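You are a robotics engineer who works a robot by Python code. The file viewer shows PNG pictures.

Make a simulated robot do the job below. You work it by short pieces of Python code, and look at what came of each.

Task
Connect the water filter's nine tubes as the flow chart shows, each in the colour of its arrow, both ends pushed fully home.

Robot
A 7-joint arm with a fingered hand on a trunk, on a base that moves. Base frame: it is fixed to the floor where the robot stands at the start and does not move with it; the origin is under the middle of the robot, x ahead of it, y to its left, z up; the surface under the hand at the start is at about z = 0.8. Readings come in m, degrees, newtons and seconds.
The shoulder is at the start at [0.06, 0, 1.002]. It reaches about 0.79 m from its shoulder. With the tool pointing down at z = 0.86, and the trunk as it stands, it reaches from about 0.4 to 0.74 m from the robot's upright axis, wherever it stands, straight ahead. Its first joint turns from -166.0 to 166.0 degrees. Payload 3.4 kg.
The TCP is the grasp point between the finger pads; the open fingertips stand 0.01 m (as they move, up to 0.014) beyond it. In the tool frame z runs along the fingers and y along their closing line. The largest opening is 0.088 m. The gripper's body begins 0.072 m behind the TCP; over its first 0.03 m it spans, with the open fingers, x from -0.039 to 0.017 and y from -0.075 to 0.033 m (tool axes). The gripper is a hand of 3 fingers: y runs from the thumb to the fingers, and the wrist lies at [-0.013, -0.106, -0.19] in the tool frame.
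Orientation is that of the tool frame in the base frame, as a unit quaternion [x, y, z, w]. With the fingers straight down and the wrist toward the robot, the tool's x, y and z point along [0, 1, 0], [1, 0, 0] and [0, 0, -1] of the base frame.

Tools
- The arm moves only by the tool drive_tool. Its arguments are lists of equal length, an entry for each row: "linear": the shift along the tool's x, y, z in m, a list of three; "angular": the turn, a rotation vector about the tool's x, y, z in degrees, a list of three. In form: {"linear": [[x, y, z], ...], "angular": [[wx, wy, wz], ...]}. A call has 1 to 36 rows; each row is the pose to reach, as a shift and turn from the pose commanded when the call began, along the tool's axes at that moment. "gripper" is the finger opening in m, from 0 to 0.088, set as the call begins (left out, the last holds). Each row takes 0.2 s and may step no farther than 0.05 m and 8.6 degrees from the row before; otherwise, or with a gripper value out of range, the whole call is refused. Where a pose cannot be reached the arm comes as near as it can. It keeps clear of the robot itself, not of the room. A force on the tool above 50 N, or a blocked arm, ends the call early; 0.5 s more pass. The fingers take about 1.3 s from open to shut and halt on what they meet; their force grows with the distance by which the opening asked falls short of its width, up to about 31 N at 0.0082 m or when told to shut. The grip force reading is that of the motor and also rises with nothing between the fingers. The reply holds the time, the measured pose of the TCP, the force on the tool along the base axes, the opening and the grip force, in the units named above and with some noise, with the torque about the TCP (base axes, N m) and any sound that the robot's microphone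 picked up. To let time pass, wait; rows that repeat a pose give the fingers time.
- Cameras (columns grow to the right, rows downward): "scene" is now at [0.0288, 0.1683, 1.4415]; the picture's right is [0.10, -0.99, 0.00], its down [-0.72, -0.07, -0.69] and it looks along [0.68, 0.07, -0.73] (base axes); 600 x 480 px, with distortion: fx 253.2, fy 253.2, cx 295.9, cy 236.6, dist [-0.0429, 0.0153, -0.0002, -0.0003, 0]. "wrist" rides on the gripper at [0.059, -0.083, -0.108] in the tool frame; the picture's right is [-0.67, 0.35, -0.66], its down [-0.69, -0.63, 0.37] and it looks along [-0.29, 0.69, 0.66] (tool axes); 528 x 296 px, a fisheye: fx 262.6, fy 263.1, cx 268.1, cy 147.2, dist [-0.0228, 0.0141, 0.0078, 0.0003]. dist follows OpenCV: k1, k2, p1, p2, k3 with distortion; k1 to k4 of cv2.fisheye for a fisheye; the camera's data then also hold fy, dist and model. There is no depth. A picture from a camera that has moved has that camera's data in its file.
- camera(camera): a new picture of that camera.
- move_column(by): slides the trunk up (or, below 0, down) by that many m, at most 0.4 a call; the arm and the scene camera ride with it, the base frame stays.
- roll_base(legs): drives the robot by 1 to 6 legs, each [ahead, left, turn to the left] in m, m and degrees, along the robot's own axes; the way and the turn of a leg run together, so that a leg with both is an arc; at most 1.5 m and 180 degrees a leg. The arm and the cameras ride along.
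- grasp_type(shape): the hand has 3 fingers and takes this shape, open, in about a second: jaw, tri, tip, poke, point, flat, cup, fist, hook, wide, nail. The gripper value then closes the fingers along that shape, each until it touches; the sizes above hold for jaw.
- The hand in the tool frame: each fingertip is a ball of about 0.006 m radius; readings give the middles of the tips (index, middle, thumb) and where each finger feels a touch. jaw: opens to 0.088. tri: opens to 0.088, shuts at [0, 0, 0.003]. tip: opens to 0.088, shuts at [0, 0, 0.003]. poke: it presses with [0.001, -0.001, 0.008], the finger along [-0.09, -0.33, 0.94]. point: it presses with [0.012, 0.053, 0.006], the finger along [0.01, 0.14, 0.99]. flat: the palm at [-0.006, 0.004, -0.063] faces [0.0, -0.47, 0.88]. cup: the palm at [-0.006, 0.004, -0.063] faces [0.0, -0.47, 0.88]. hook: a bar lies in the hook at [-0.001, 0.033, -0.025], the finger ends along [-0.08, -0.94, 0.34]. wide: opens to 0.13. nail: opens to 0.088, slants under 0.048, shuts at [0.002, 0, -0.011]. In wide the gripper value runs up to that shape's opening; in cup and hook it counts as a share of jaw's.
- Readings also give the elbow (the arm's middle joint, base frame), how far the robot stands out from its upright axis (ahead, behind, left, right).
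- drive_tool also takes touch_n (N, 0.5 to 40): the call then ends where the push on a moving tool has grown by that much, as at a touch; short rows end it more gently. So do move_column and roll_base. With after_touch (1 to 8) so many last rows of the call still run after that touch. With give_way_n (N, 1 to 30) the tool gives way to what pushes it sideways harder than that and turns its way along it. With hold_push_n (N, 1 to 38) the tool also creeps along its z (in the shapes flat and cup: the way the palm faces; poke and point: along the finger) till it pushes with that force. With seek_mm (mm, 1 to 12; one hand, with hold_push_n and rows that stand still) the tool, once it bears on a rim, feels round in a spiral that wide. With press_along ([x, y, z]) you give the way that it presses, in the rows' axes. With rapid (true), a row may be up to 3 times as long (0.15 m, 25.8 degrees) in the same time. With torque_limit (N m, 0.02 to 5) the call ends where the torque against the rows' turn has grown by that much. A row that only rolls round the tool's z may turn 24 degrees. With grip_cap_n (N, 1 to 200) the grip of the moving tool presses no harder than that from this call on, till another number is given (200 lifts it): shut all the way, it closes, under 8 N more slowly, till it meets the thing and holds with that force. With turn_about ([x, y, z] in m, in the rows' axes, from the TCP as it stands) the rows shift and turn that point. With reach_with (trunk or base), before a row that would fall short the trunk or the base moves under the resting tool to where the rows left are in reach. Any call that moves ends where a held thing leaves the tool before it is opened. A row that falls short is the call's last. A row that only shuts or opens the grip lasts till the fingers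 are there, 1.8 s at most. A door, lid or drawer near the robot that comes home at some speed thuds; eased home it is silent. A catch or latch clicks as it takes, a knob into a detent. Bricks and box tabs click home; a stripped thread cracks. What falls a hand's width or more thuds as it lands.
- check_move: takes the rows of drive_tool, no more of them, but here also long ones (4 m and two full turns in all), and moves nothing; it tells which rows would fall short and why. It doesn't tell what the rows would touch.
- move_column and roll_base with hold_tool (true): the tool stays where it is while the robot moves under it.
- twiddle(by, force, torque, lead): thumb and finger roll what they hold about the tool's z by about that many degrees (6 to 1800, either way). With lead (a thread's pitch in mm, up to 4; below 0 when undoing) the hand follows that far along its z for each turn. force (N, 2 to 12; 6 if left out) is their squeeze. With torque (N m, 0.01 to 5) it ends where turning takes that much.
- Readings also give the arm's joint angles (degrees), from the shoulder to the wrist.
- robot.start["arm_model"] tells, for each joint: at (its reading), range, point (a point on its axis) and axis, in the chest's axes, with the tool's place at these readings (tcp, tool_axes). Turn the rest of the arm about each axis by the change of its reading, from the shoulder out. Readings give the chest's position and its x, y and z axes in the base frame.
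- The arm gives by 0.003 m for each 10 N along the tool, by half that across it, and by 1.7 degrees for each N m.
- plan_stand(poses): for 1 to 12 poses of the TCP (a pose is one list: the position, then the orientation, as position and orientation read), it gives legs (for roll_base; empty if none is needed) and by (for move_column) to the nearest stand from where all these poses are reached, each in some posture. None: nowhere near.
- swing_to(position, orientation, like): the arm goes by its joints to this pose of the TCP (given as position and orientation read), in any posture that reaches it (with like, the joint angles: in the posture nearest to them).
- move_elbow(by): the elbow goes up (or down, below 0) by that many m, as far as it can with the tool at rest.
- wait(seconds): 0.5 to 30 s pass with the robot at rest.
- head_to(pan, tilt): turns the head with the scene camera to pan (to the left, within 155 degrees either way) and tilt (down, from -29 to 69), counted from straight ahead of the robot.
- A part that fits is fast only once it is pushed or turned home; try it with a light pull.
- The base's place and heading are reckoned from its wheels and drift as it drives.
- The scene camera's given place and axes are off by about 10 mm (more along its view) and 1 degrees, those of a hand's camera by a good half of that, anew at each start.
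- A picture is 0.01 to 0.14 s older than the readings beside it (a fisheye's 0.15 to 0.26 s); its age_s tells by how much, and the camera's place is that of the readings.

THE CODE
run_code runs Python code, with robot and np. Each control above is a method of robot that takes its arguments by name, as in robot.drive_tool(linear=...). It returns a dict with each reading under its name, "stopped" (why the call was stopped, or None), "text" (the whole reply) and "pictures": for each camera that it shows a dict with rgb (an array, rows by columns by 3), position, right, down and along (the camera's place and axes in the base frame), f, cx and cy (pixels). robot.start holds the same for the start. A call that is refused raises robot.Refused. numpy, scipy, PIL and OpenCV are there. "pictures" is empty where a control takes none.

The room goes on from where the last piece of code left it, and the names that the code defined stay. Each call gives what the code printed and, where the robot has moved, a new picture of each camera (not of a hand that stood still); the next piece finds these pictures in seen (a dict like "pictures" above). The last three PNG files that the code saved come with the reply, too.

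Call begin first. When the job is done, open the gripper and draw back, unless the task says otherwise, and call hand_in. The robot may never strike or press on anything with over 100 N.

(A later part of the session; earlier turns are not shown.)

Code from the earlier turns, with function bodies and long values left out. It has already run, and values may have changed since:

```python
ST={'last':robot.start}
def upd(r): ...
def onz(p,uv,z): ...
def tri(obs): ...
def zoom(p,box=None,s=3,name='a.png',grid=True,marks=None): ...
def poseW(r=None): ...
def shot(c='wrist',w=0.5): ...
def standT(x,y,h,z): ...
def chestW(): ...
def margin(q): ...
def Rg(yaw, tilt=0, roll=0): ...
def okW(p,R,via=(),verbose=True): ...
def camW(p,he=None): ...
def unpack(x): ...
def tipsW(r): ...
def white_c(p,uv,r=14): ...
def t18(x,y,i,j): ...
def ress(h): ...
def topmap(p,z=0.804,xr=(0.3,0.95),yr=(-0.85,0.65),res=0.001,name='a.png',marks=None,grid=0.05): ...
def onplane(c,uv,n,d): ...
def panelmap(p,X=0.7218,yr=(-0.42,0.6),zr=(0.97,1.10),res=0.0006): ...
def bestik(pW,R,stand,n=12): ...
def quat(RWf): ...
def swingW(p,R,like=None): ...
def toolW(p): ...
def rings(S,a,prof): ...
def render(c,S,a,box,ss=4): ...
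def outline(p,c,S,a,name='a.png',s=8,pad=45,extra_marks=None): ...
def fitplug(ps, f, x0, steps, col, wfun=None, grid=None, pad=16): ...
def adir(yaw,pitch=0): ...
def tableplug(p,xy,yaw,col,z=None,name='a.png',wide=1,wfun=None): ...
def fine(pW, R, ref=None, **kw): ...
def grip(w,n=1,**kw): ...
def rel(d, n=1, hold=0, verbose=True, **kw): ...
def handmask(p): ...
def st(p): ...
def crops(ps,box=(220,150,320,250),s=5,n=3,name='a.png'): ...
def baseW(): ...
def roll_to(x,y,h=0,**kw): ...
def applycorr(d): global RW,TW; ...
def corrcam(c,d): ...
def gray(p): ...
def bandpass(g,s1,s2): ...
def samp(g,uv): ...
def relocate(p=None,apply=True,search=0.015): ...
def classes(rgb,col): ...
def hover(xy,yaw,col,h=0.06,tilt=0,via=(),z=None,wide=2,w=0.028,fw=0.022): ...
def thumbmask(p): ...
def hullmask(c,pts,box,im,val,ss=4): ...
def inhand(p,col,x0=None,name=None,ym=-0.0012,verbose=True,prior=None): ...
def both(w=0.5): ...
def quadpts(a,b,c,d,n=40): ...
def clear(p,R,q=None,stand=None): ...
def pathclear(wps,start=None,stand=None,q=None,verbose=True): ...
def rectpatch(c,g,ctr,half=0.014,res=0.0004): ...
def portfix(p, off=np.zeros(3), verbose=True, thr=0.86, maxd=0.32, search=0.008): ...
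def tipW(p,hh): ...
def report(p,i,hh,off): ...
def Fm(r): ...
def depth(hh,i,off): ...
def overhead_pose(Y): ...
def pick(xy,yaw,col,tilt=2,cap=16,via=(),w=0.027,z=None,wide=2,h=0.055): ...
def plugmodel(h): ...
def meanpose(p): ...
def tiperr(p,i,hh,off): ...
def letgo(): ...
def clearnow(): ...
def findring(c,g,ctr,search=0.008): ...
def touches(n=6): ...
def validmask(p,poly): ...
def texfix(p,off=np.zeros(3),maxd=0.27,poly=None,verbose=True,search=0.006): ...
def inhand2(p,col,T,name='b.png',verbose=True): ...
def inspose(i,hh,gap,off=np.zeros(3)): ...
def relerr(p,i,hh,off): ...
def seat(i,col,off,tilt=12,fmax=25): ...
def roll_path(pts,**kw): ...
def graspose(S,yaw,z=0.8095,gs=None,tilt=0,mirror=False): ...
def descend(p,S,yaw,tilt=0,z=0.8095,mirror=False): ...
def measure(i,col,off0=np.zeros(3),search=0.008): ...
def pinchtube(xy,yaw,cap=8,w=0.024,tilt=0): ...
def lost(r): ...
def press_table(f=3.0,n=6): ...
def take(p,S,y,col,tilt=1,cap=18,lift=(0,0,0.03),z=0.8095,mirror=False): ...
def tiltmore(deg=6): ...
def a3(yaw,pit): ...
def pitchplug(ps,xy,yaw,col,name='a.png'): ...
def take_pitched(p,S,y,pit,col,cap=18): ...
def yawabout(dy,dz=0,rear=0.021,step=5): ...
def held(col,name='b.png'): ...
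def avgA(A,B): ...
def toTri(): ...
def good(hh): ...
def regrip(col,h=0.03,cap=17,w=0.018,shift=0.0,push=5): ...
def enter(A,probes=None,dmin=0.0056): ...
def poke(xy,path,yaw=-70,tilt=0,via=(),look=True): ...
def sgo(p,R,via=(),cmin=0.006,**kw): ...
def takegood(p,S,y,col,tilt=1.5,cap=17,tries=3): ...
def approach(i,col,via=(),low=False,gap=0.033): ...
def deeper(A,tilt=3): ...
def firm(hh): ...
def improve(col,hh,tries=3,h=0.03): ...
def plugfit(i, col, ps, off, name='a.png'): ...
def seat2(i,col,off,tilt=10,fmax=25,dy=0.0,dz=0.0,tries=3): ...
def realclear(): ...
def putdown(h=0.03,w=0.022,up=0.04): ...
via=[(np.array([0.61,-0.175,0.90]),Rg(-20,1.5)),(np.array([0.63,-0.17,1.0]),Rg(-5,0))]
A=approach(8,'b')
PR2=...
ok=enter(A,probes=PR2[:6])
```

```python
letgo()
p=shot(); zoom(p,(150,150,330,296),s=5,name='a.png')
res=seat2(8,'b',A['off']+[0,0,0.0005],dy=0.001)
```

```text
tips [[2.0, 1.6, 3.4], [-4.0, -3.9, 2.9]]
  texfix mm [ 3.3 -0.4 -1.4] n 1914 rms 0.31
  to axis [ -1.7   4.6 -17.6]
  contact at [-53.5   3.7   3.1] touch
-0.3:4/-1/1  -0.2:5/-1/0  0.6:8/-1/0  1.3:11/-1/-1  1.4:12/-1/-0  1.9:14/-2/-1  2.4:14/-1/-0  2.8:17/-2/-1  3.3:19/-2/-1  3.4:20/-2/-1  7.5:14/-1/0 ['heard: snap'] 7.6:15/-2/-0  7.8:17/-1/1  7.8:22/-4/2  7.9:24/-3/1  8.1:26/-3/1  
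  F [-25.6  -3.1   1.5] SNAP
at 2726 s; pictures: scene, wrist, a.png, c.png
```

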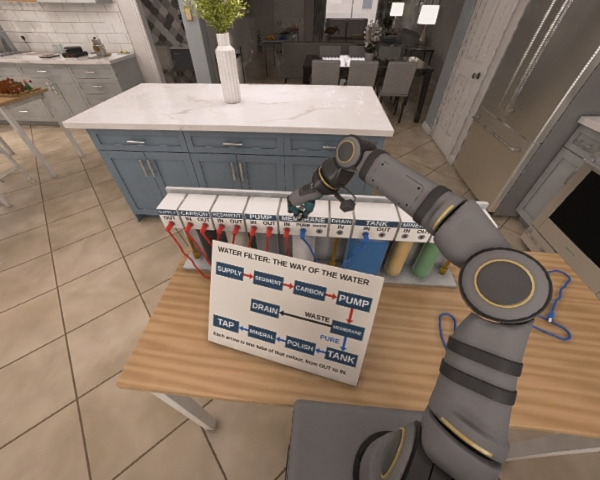

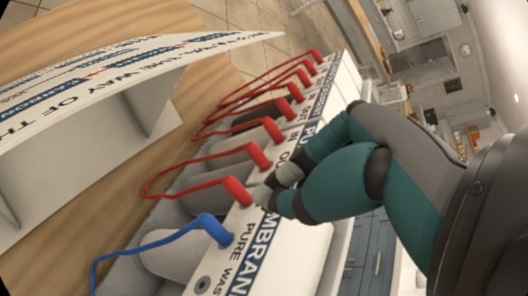

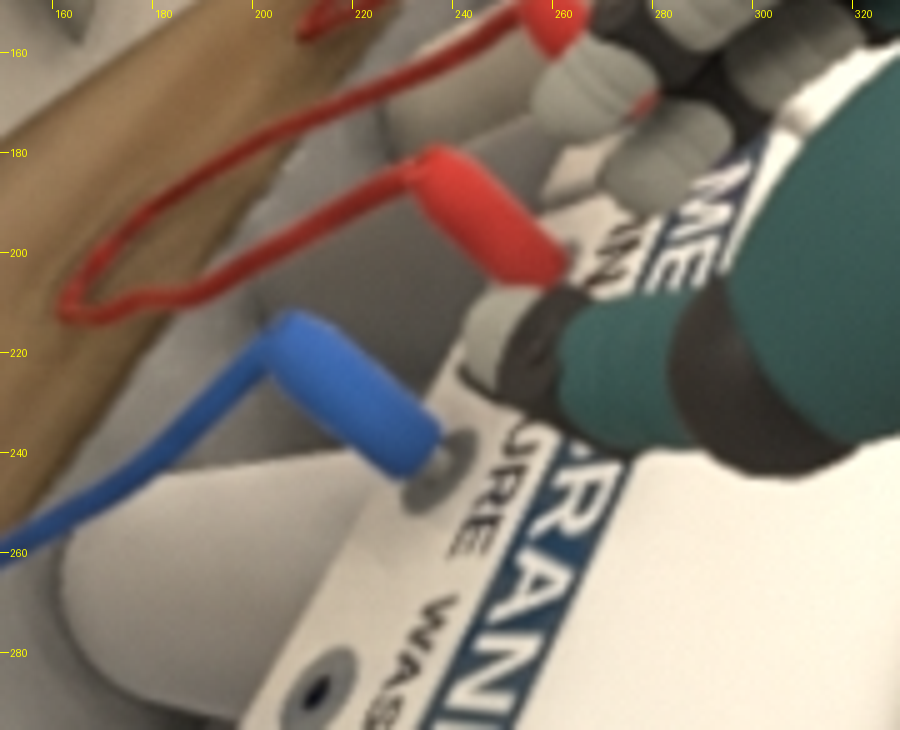

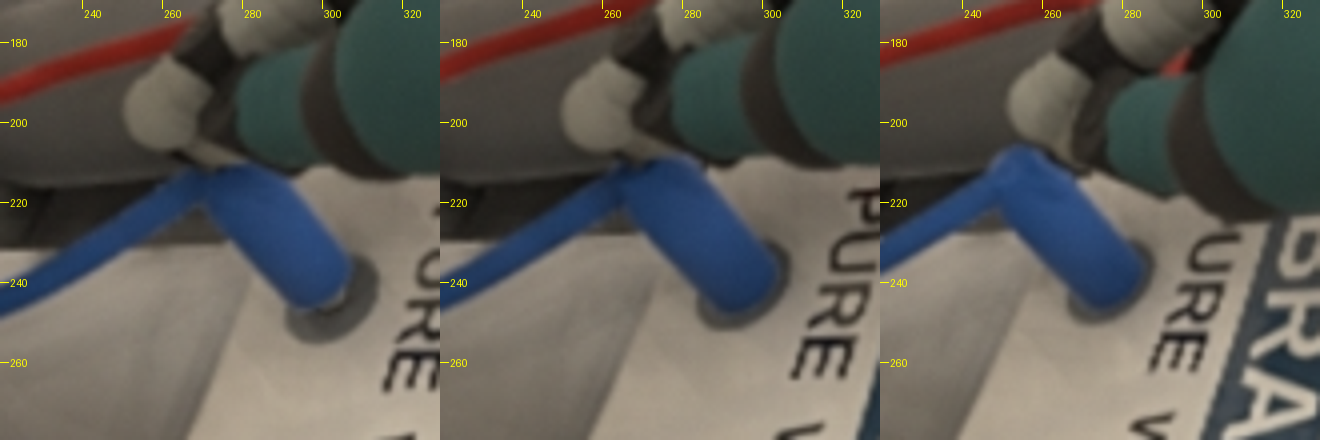

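```python
toTri()
sgo(np.array([0.65,0.10,1.17]),Rg(0,0),hold=1)
r=roll_to(0.0,-0.44,0,touch_n=8)
upd(robot.head_to(pan=0,tilt=48))
p=relocate()
print(poseW()[0])
topmap(p,z=0.804,xr=(0.3,0.95),yr=(-0.85,0.05),res=0.0008,name='a.png')
```

```text
t=2733.5 p=[0.5722 0.3454 1.1691] F=[0.0, -0.5, -0.1] w=0.0229 ff=0.1 q=[31.1, 45.8, 80.7, 58.1, -15.3, 86.1, -57.7] stopped=None err mm [-1.8  0.4 -0.9] deg 0.1 ["joints allow a turn about the tool's z of: [160.0, -20.0]"]
base [ 0.002  -0.4496  0.449 ] stopped None [] w 0.0229
relocate [ 0.0034  0.0037 -0.2702] scores [0.45 0.48 0.94 0.98 0.97 0.95 0.9  0.94 0.92 0.91 0.89 0.91]
base [ 0.0034 -0.4454  0.1788]
[ 0.4986 -0.2835  1.1692]
at 2744 s; pictures: scene, wrist, a.png
```

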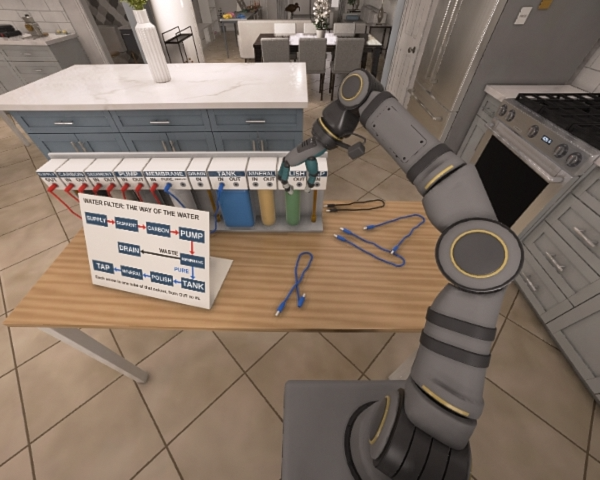

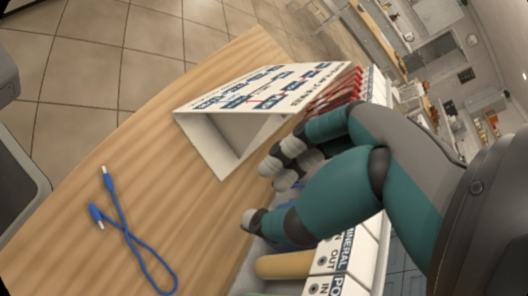

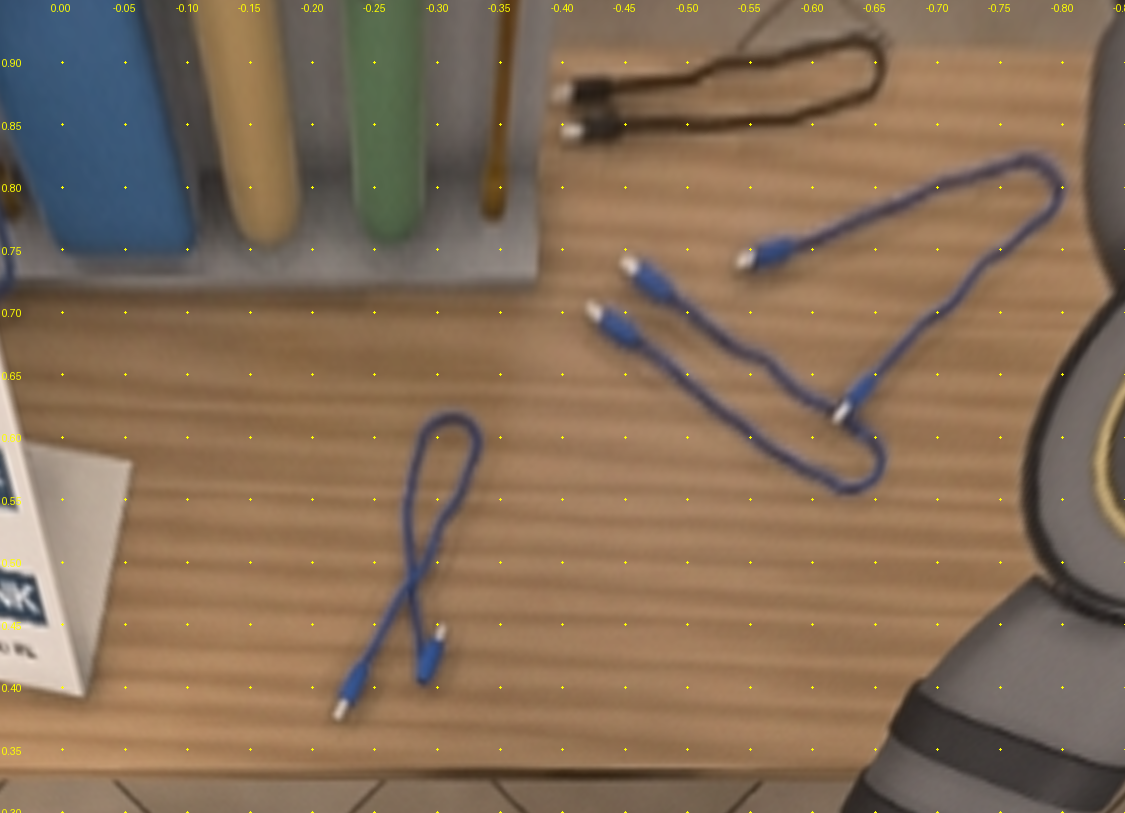

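```python
pa=poke((0.592,-0.311),[(0.643,-0.312)],yaw=-45,tilt=0,via=[(np.array([0.55,-0.31,1.0]),Rg(-25,0))])
ps=shot('scene'); topmap(ps,z=0.804,xr=(0.33,0.72),yr=(-0.45,-0.15),res=0.0005,name='c.png')
```

```text
clear {'chart': (np.float64(0.207), 'finger', [0.53, -0.3, 1.06]), 'filter': (np.float64(0.041), 'finger', [0.64, -0.31, 0.81]), 'table': (np.float64(0.014), 'thumb', [0.64, -0.31, 0.81])} ik err 0.000 margin 34 [ 20.  74.  46.  64. -29.  28. -34.]
t=2751.8 W=[ 0.5912 -0.3135  0.8098] F=[-0.1  0.5  1. ] w=0.0000 ff=0.1 ['touch: [[0.0036, 0.0031, 0.0089], -, -]', "stopped in row 6: the force on the tool changed by as much as was asked; the commanded pose now lies on the row's line, as far along as the tool got"]
at 2759 s; pictures: scene, wrist, b.png, a.png, c.png
```

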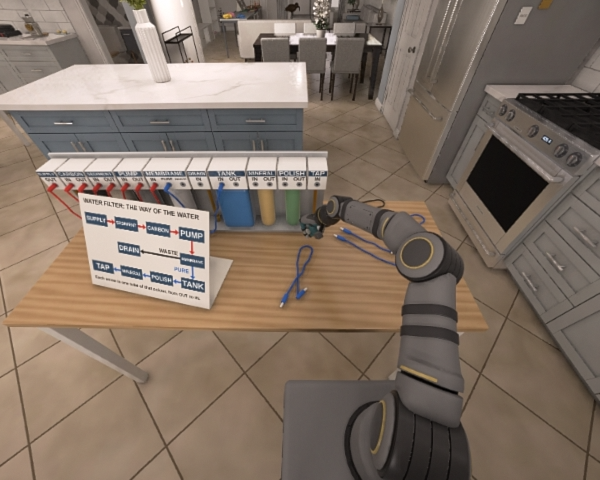

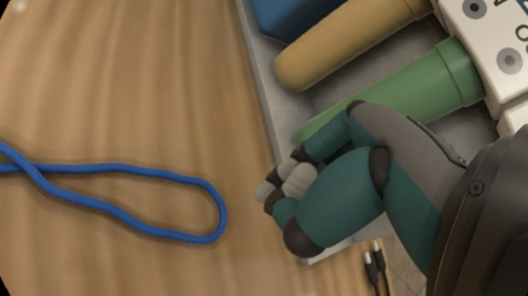

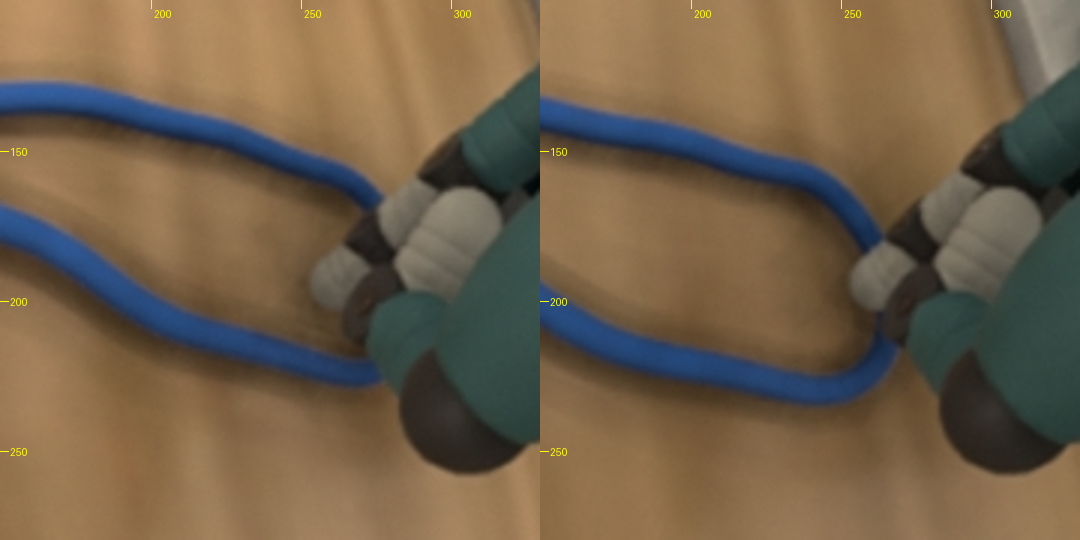

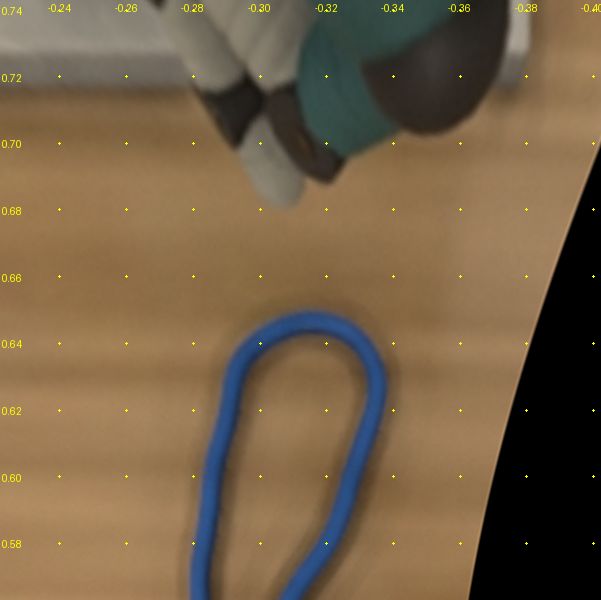

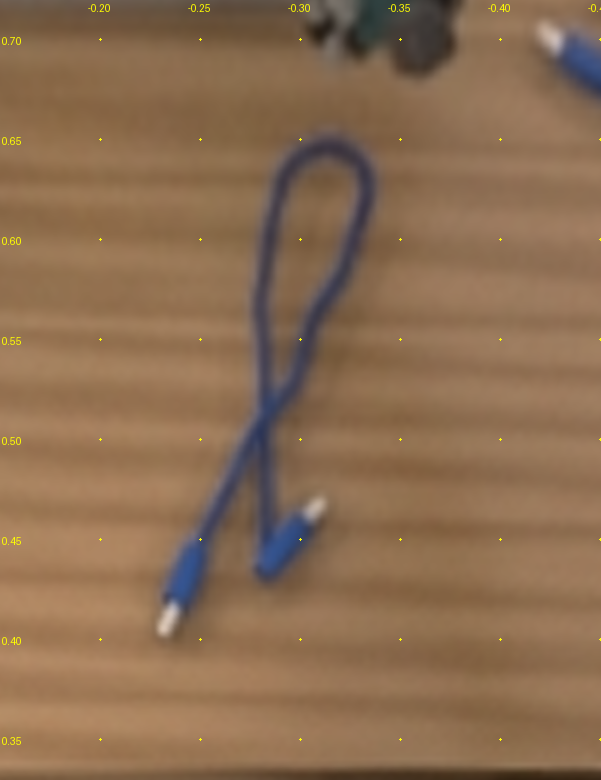

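```python
sgo(np.array([0.49,-0.30,0.87]),Rg(-30,0),hold=1,verbose=False)
p=shot(); S,y=tableplug(p,(0.458,-0.302),-38,'b',wide=2,wfun=handmask)
rear=S-0.033*adir(y); print(rear)
st_=rear[:2]+0.044*adir(y+19)[:2]
path=[rear[:2]+0.042*adir(y+a)[:2] for a in (5,-10,-27)]
print(st_,path)
pa=poke(st_,path,yaw=-30,tilt=0)
```

```text
plug [ 0.458  -0.3019  0.8063] yaw -40.4 loss 751.7
[ 0.4328 -0.2806  0.8063]
[ 0.4738 -0.2966] [array([ 0.4671, -0.3049]), array([ 0.4596, -0.3129]), array([ 0.449 , -0.3193])]
clear {'chart': (np.float64(0.222), 'finger', [0.47, -0.3, 0.86]), 'filter': (np.float64(0.213), 'finger', [0.47, -0.3, 0.81]), 'table': (np.float64(0.014), 'thumb', [0.45, -0.32, 0.81])} ik err 0.000 margin 28 [ 43.  53.  51. 119. -28.   8. -43.]
t=2765.5 W=[ 0.4765 -0.2982  0.8092] F=[ 0.5 -0.   2.9] w=0.0000 ff=0.1 ['touch: [[0.004, 0.0031, 0.0082], -, -]', "stopped in row 6: the force on the tool changed by as much as was asked; the commanded pose now lies on the row's line, as far along as the tool got"]
at 2772 s; pictures: scene, wrist, b.png, a.png
```

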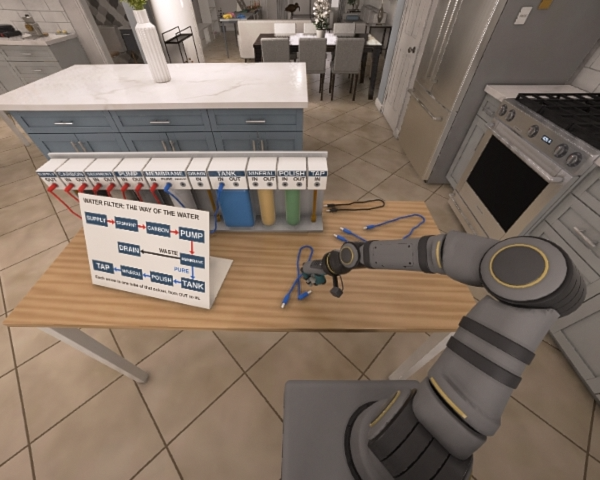

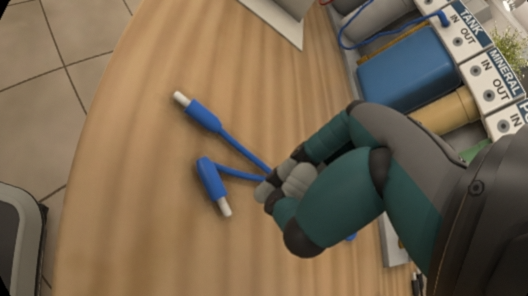

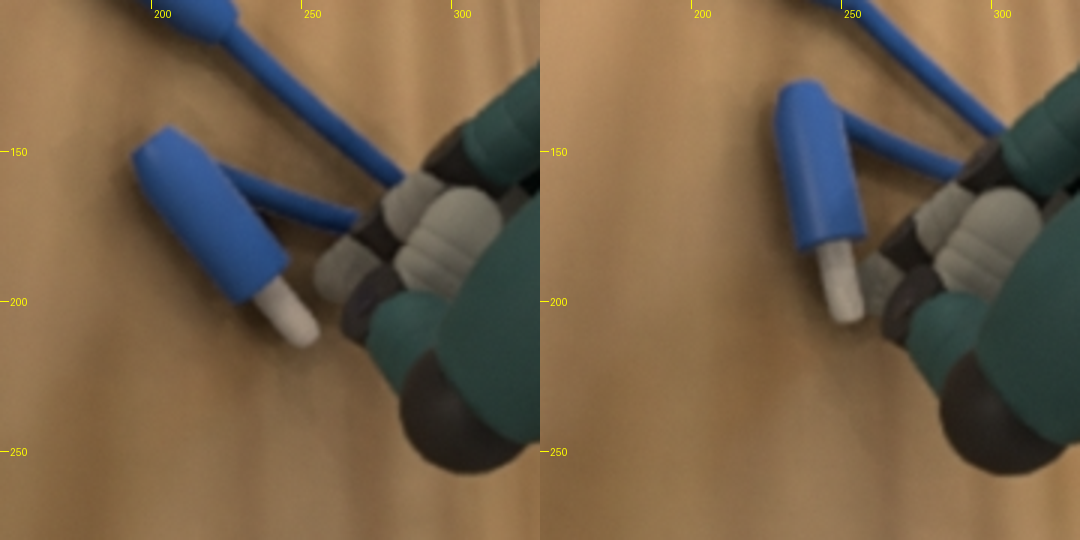

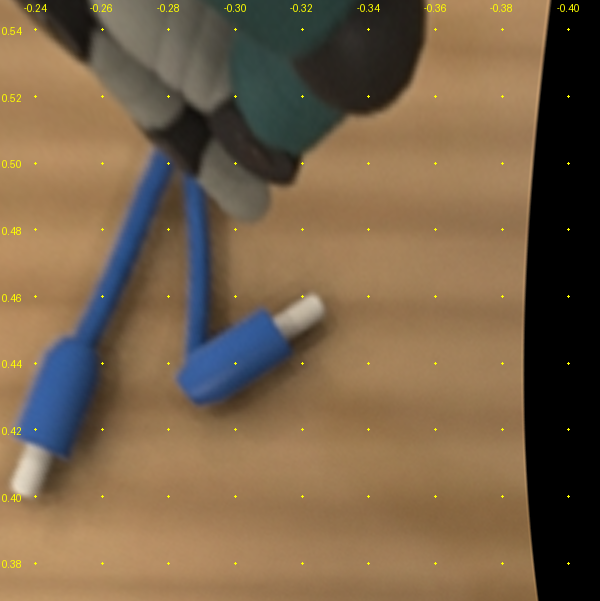

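```python
S,y=tableplug(pa,(0.4495,-0.312),-58,'b',wide=2,wfun=handmask)
rear=S-0.033*adir(y); print(rear)
st_=rear[:2]+0.042*adir(y+22)[:2]
path=[rear[:2]+0.040*adir(y+a)[:2] for a in (5,-10,-25,-38)]
pa=poke(st_,path,yaw=-30,tilt=0)
```

```text
plug [ 0.4499 -0.3126  0.8063] yaw -56.3 loss 582.6
[ 0.4315 -0.2852  0.8063]
clear {'chart': (np.float64(0.234), 'finger', [0.47, -0.31, 0.86]), 'filter': (np.float64(0.22), 'finger', [0.47, -0.31, 0.81]), 'table': (np.float64(0.014), 'thumb', [0.43, -0.33, 0.81])} ik err 0.000 margin 23 [ 46.  51.  52. 124. -29.   6. -44.]
t=2776.8 W=[ 0.4679 -0.3085  0.8095] F=[-1.8 -0.9  2.7] w=0.0000 ff=0.1 ['touch: [[0.0045, 0.0031, 0.0091], -, -]', "stopped in row 6: the force on the tool changed by as much as was asked; the commanded pose now lies on the row's line, as far along as the tool got"]
at 2786 s; pictures: scene, wrist, b.png, a.png
```

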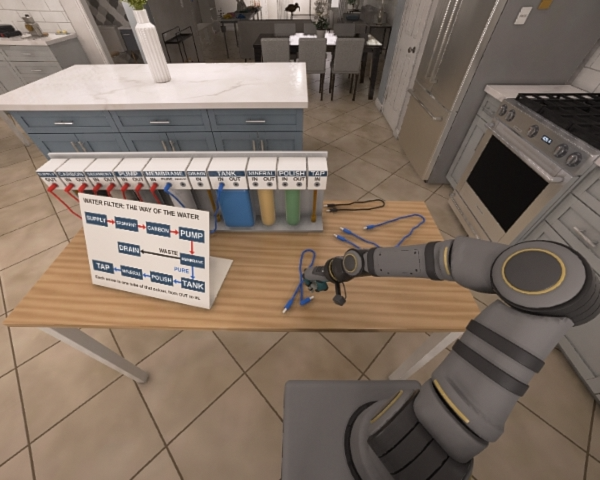

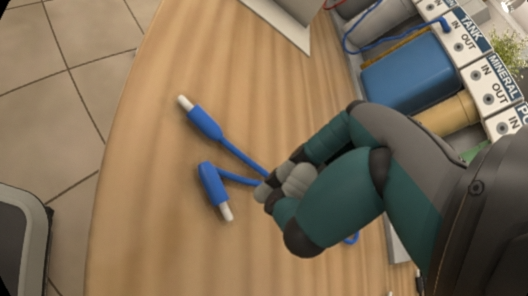

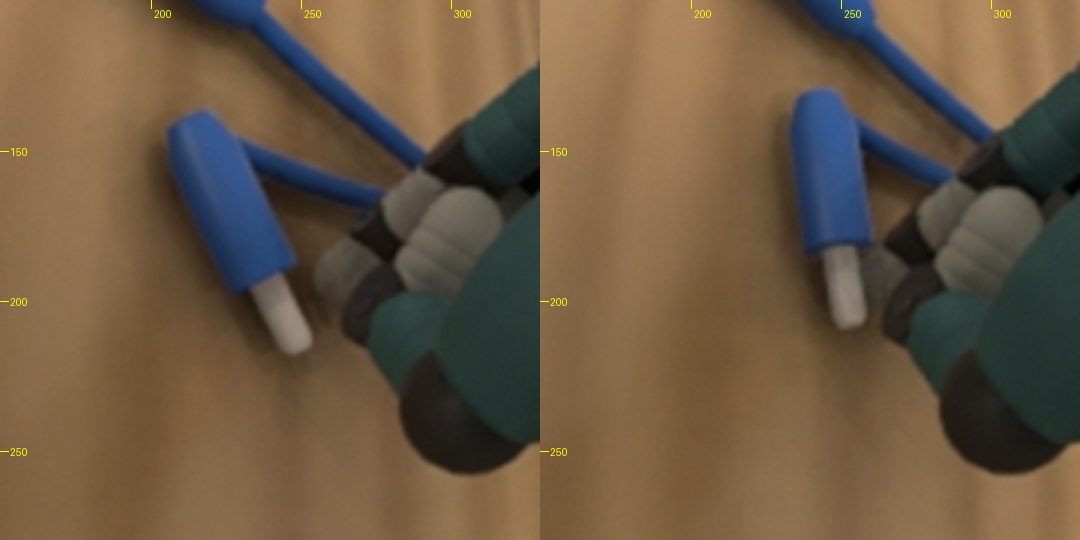

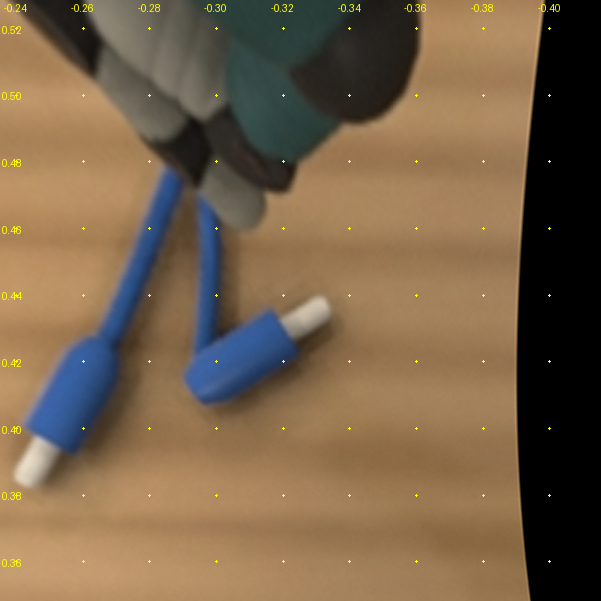

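```python
sgo(np.array([0.62,-0.31,0.88]),Rg(-20,3),hold=1,verbose=False)
p=shot(); topmap(p,z=0.804,xr=(0.52,0.70),yr=(-0.38,-0.22),res=0.0003,name='a.png',grid=0.02)
```

```text
at 2788 s; pictures: scene, wrist, a.png
```

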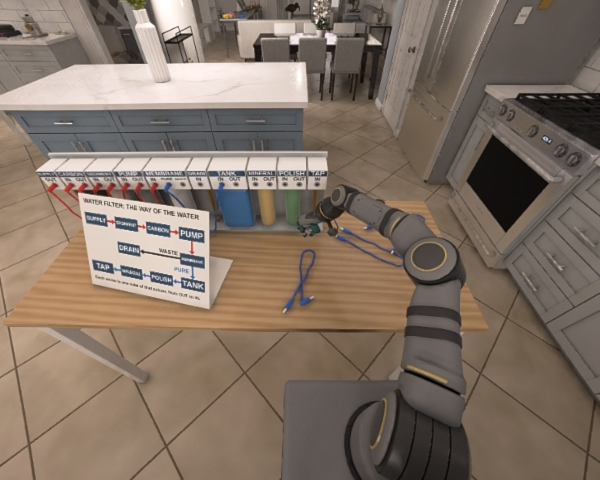

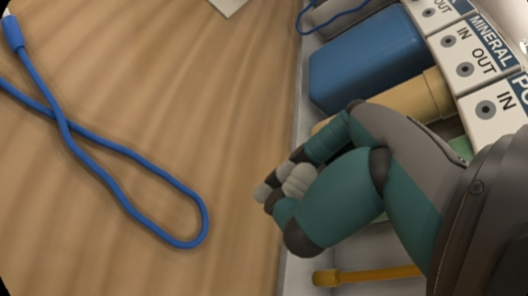

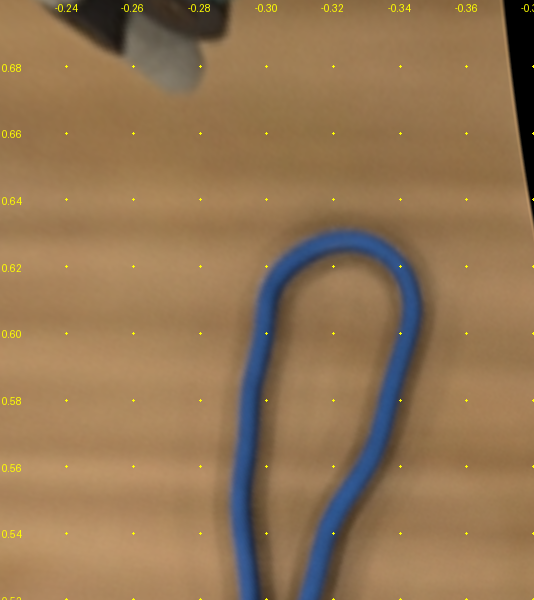

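```python
pa=poke((0.607,-0.322),[(0.668,-0.322)],yaw=-22,tilt=4)
ps=shot('scene'); topmap(ps,z=0.804,xr=(0.33,0.72),yr=(-0.45,-0.15),res=0.0005,name='c.png')
```

```text
clear {'chart': (np.float64(0.27), 'finger', [0.61, -0.32, 0.86]), 'filter': (np.float64(0.025), 'palm', [0.67, -0.32, 0.81]), 'table': (np.float64(0.014), 'thumb', [0.67, -0.32, 0.81])} ik err 0.000 margin 28 [ 12.  89.  59.  30. -28.  54. -70.]
t=2792.7 W=[ 0.6086 -0.3252  0.8102] F=[-0.1  0.3 -0.5] w=0.0000 ff=0.0 ["stopped in row 6: the force on the tool changed by as much as was asked; the commanded pose now lies on the row's line, as far along as the tool got"]
stopped in row 7: the force on the tool changed by as much a
at 2799 s; pictures: scene, wrist, b.png, a.png, c.png
```

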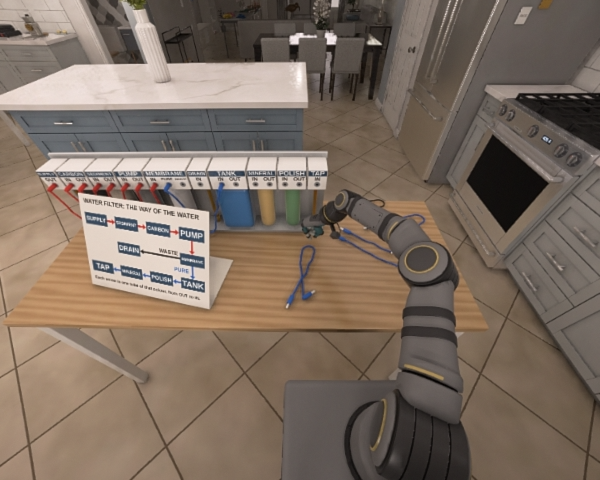

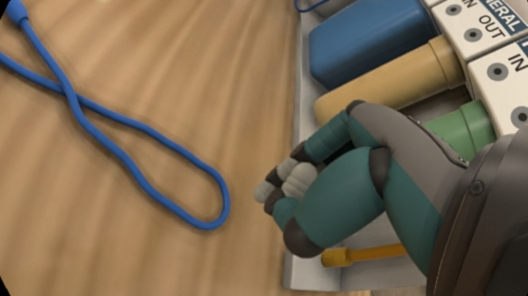

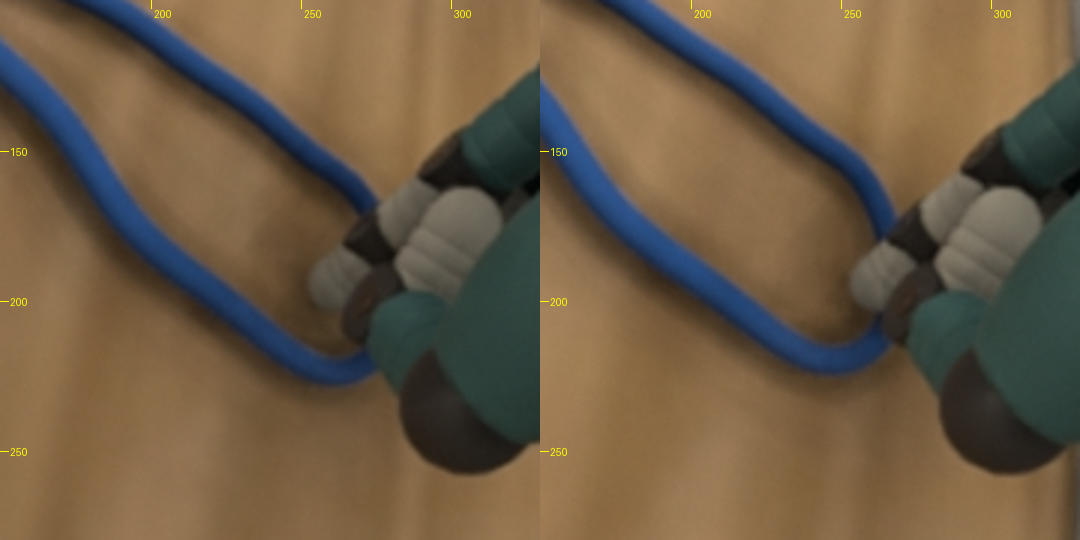

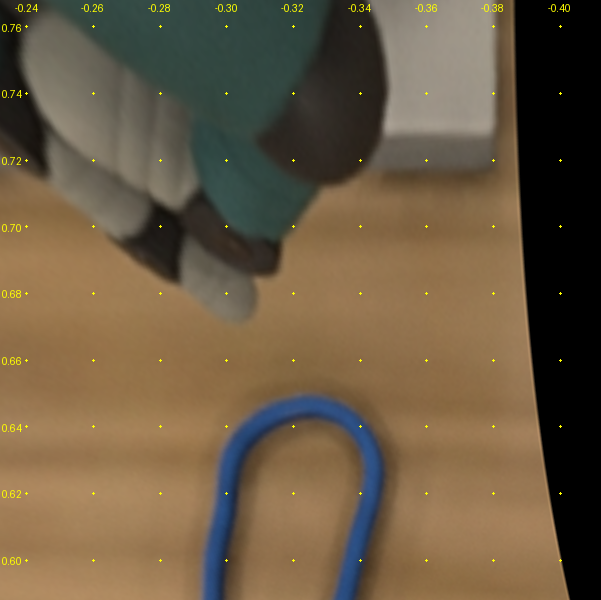

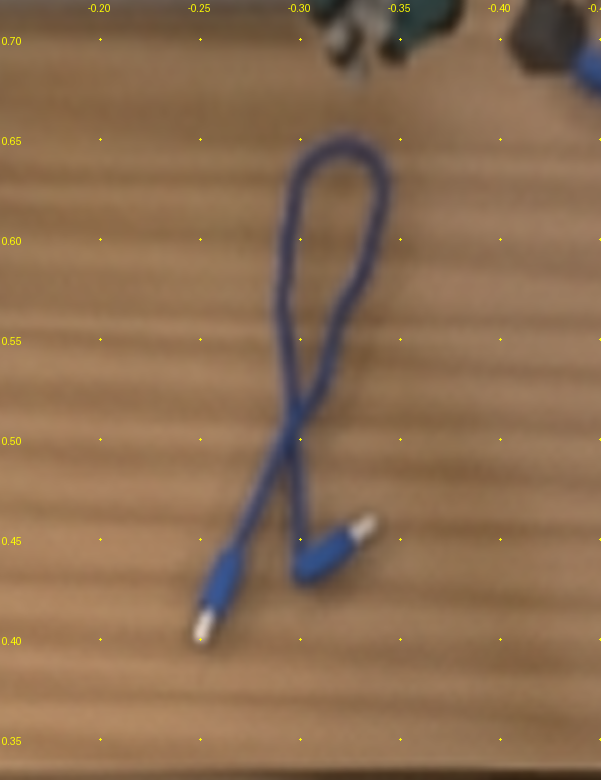

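```python
upd(robot.grasp_type(shape='tri'))
p,S,y=hover((0.451,-0.326),-57,'b',h=0.045,tilt=1.5,w=0.021)
S2=S+0.003*adir(y)+0.0015*adir(y-90)
hh=take(p,S2,y,'b',tilt=1.5,cap=17); realclear()
```

```text
t=2802.5 p=[ 0.5585 -0.1301  0.8577] F=[0.4, -0.2, 0.7] w=0.0194 ff=0.1 q=[25.9, 27.9, 36.0, 127.7, -12.8, -4.4, -18.1] stopped=None err mm [2.7 2.7 3.2] deg 0.2 ["joints allow a turn about the tool's z of: [30.0, -190.0]"]
plug [ 0.4492 -0.326   0.8063] yaw -54.0 loss 671.1
{'chart': (0.256, 'finger'), 'filter': (0.235, 'finger'), 'table': (0.015, 'thumb')}
  lateral err [ 2.6 -0.2] h 0.0114
t=2806.2 W=[ 0.4414 -0.3208  0.8118] F=[ 0.3 -0.4  1.2] w=0.0202 ff=0.1 ["stopped in row 5: the force on the tool changed by as much as was asked; the commanded pose now lies on the row's line, as far along as the tool got"]
  on table z 0.8105 Fz 3.2 None
  t=2817.0 w=0.0003 ff=16.4 ti
  NOT HELD by three fingers
  q [ 20.  31.  32. 130. -13. -10. -20.] {'chart': (0.252, 'finger'), 'filter': (0.239, 'finger'), 'table': (0.036, 'thumb')}
at 2817 s; pictures: scene, wrist, a.png, b.png
```

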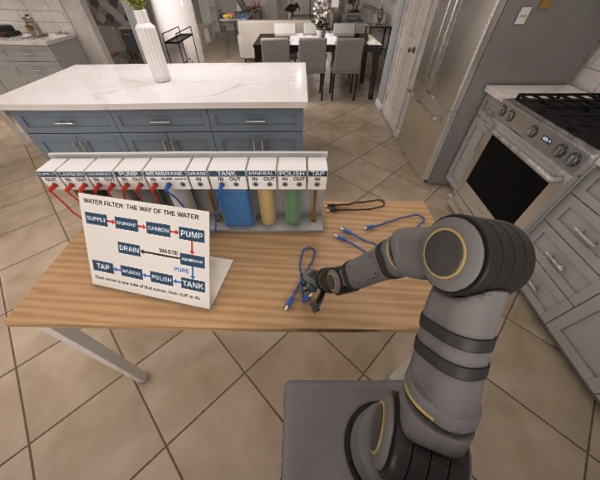

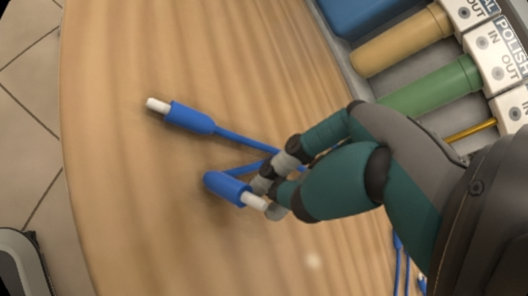

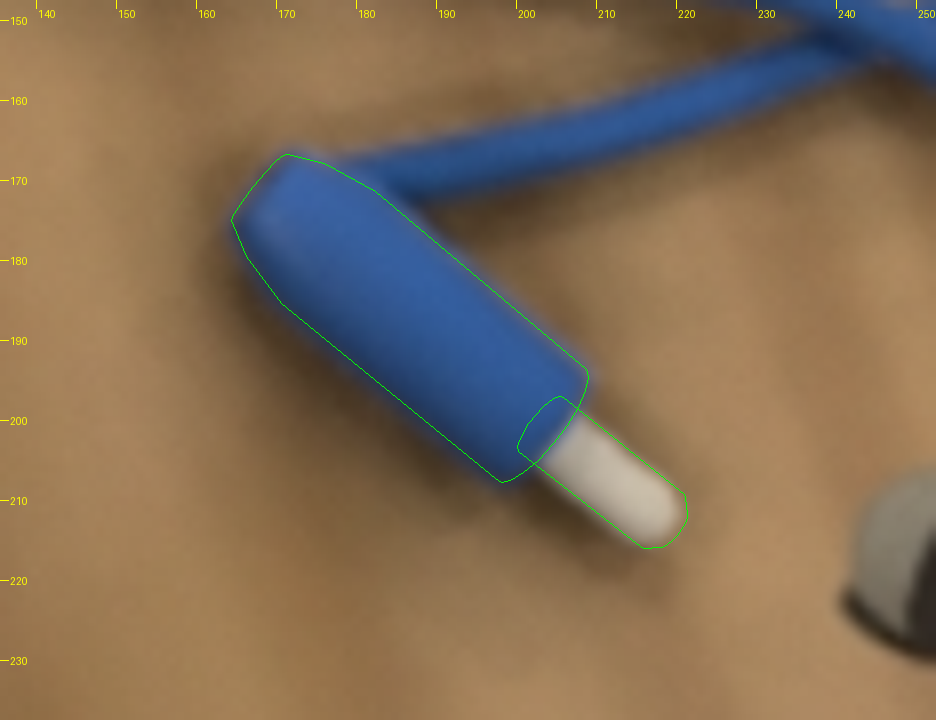

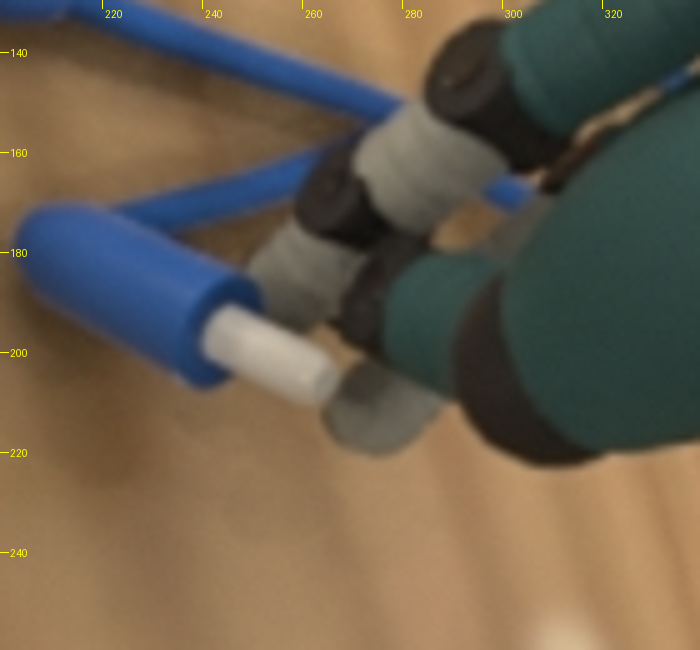

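```python
rel([0,0,-0.016],3,touch_n=2.5)
d=adir(-54)*0.02+adir(36)*0.0
rel([d[0],d[1],0],3,verbose=False)
grip(0.03,3)
rel([0,0,0.035],3,verbose=False)
p=shot(w=1); topmap(p,z=0.804,xr=(0.36,0.54),yr=(-0.40,-0.22),res=0.0003,name='a.png',grid=0.02)
```

```text
t=2818.1 W=[ 0.4417 -0.3181  0.815 ] F=[ 0.1 -0.2 -0.8] w=0.0003 ff=17.0 []
t=2820.7 p=[ 0.5534 -0.1346  0.8144] F=[-0.2, 1.2, 0.9] w=0.0306 ff=0.1 q=[23.1, 36.0, 31.2, 127.0, -16.6, -10.5, -21.2] stopped=None [[0.0065, 0.0216, 0.003], [-0.0072, 0.0208, 0.0025], [0.0006, -0.0219, 0.0019]] ['mean force: [-0.01, 0.08, 0.16]', "joints allow a turn about the tool's z of: [360.0, -190.0]"]
at 2823 s; pictures: scene, wrist, a.png
```

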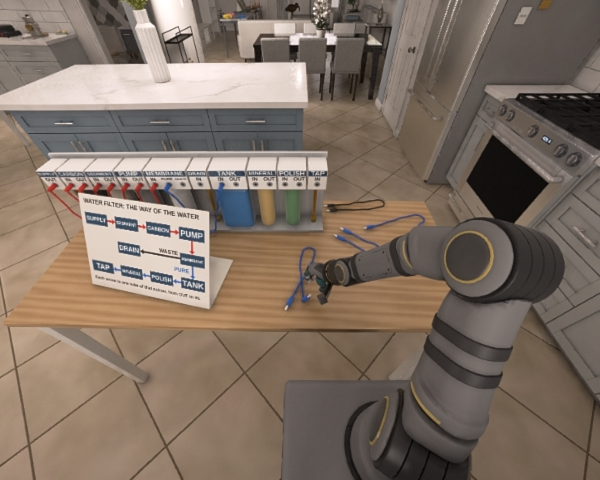

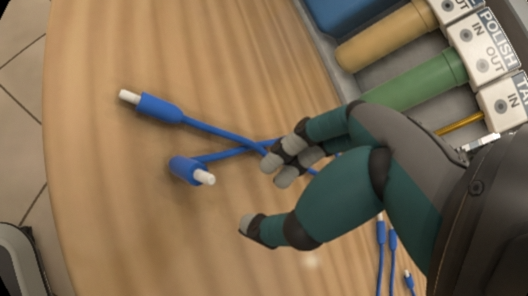

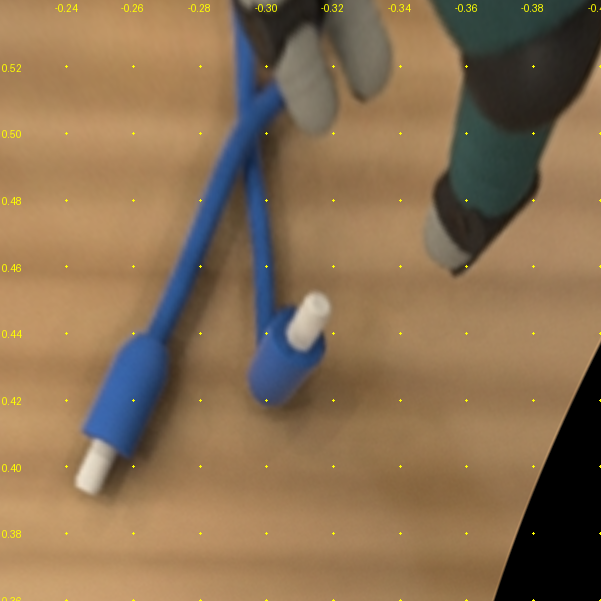

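```python
rel([0,0,0.03],2,verbose=False)
r=roll_to(-0.05,-0.445,0,hold_tool=True); realclear()
p1=shot()
sgo(np.array([0.46,-0.29,0.89]),Rg(-15,0),hold=1,verbose=False); p2=shot()
crops([p1,p2],box=(120,120,280,260),s=5,name='a.png',n=2)
```

```text
base [-0.0481 -0.4443 -0.0116] stopped None [] w 0.0306
  q [ 31.  34.  42. 116. -19.   6. -18.] {'chart': (0.264, 'finger'), 'filter': (0.226, 'finger'), 'table': (0.085, 'thumb')}
at 2828 s; pictures: scene, wrist, a.png
```

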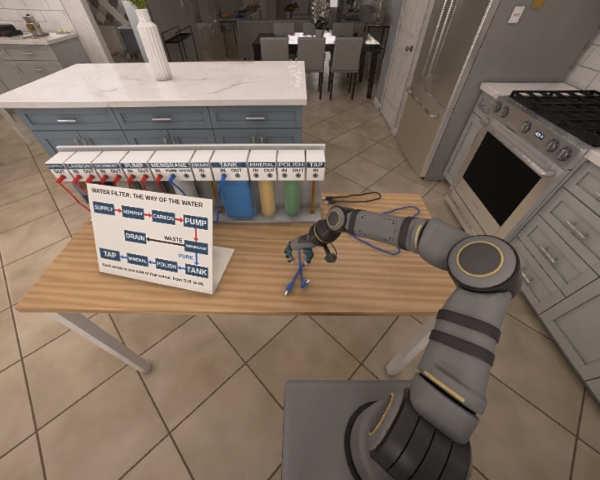

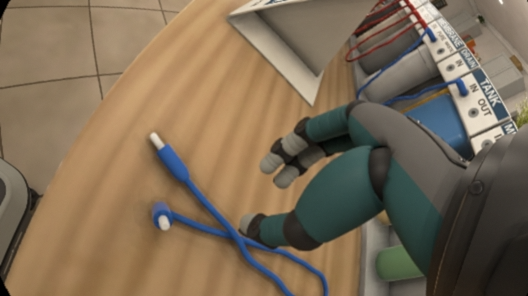

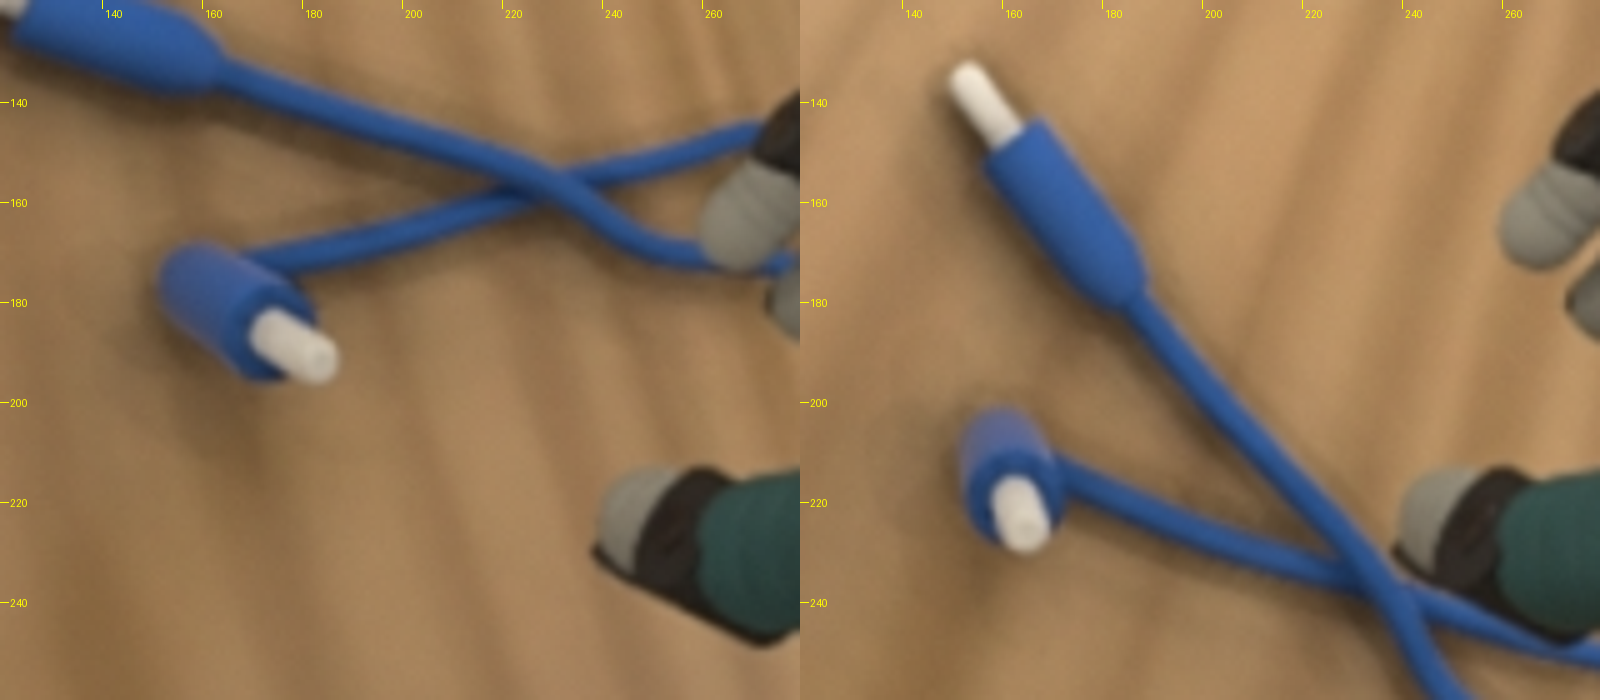

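```python
nose=tri([(camW(p1),(183,191)),(camW(p2),(164.5,225))]); sh=tri([(camW(p1),(173.5,185)),(camW(p2),(162.5,219))]); print(nose,sh)
print(onz(camW(p1),(158,174),0.804),onz(camW(p2),(159,207),0.804))
```

```text
(array([ 0.4237, -0.3192,  0.8394]), [array([-0.2982,  0.9179]), array([ 0.7494, -0.559 ])]) (array([ 0.4248, -0.3122,  0.826 ]), [array([-0.3359,  1.036 ]), array([ 0.8346, -0.6284])])
[[ 0.4254 -0.2974  0.804 ]] [[ 0.4242 -0.299   0.804 ]]
at 2828 s; pictures: none, as the robot has not moved
```

```python
upd(robot.grasp_type(shape='poke')); R=Rg(-80,0); ft=np.array([0.002,0.002,0.0023])
c=np.array([0.4245,-0.298,0.805]); pt_=lambda th,r=0.040: c+r*np.array([0,-np.cos(np.radians(th)),np.sin(np.radians(th))])-R@ft
sgo(pt_(100)+[0,0,0.03],R,hold=1,verbose=False); realclear()
pa=shot(); e=0.5*(poseW()[0]-toolW(pa)[0]); print(e)
sgo(pt_(100)+e,R,hold=1,verbose=False,step=0.01)
ps=[shot()]
sgo(pt_(55)+e,R,via=[(pt_(t)+e,R) for t in (85,70)],step=0.005,hold=1,verbose=False); ps.append(shot())
sgo(pt_(20)+e,R,via=[(pt_(t)+e,R) for t in (42,30)],step=0.005,hold=1,verbose=False,touch_n=3); ps.append(shot())
rel([0,-0.01,0.045],3,verbose=False); pa=shot(w=1)
crops(ps,box=(170,120,330,260),s=3,name='b.png',n=3)
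topmap(pa,z=0.804,xr=(0.36,0.54),yr=(-0.40,-0.22),res=0.0003,name='a.png',grid=0.02)
```

```text
q [-40.  23. -20. 124.   5.  -2.   9.] {'chart': (0.236, 'finger'), 'filter': (0.256, 'finger'), 'table': (0.083, 'thumb')}
[ 0.0003 -0.0004  0.0004]
at 2842 s; pictures: scene, wrist, b.png, a.png
```

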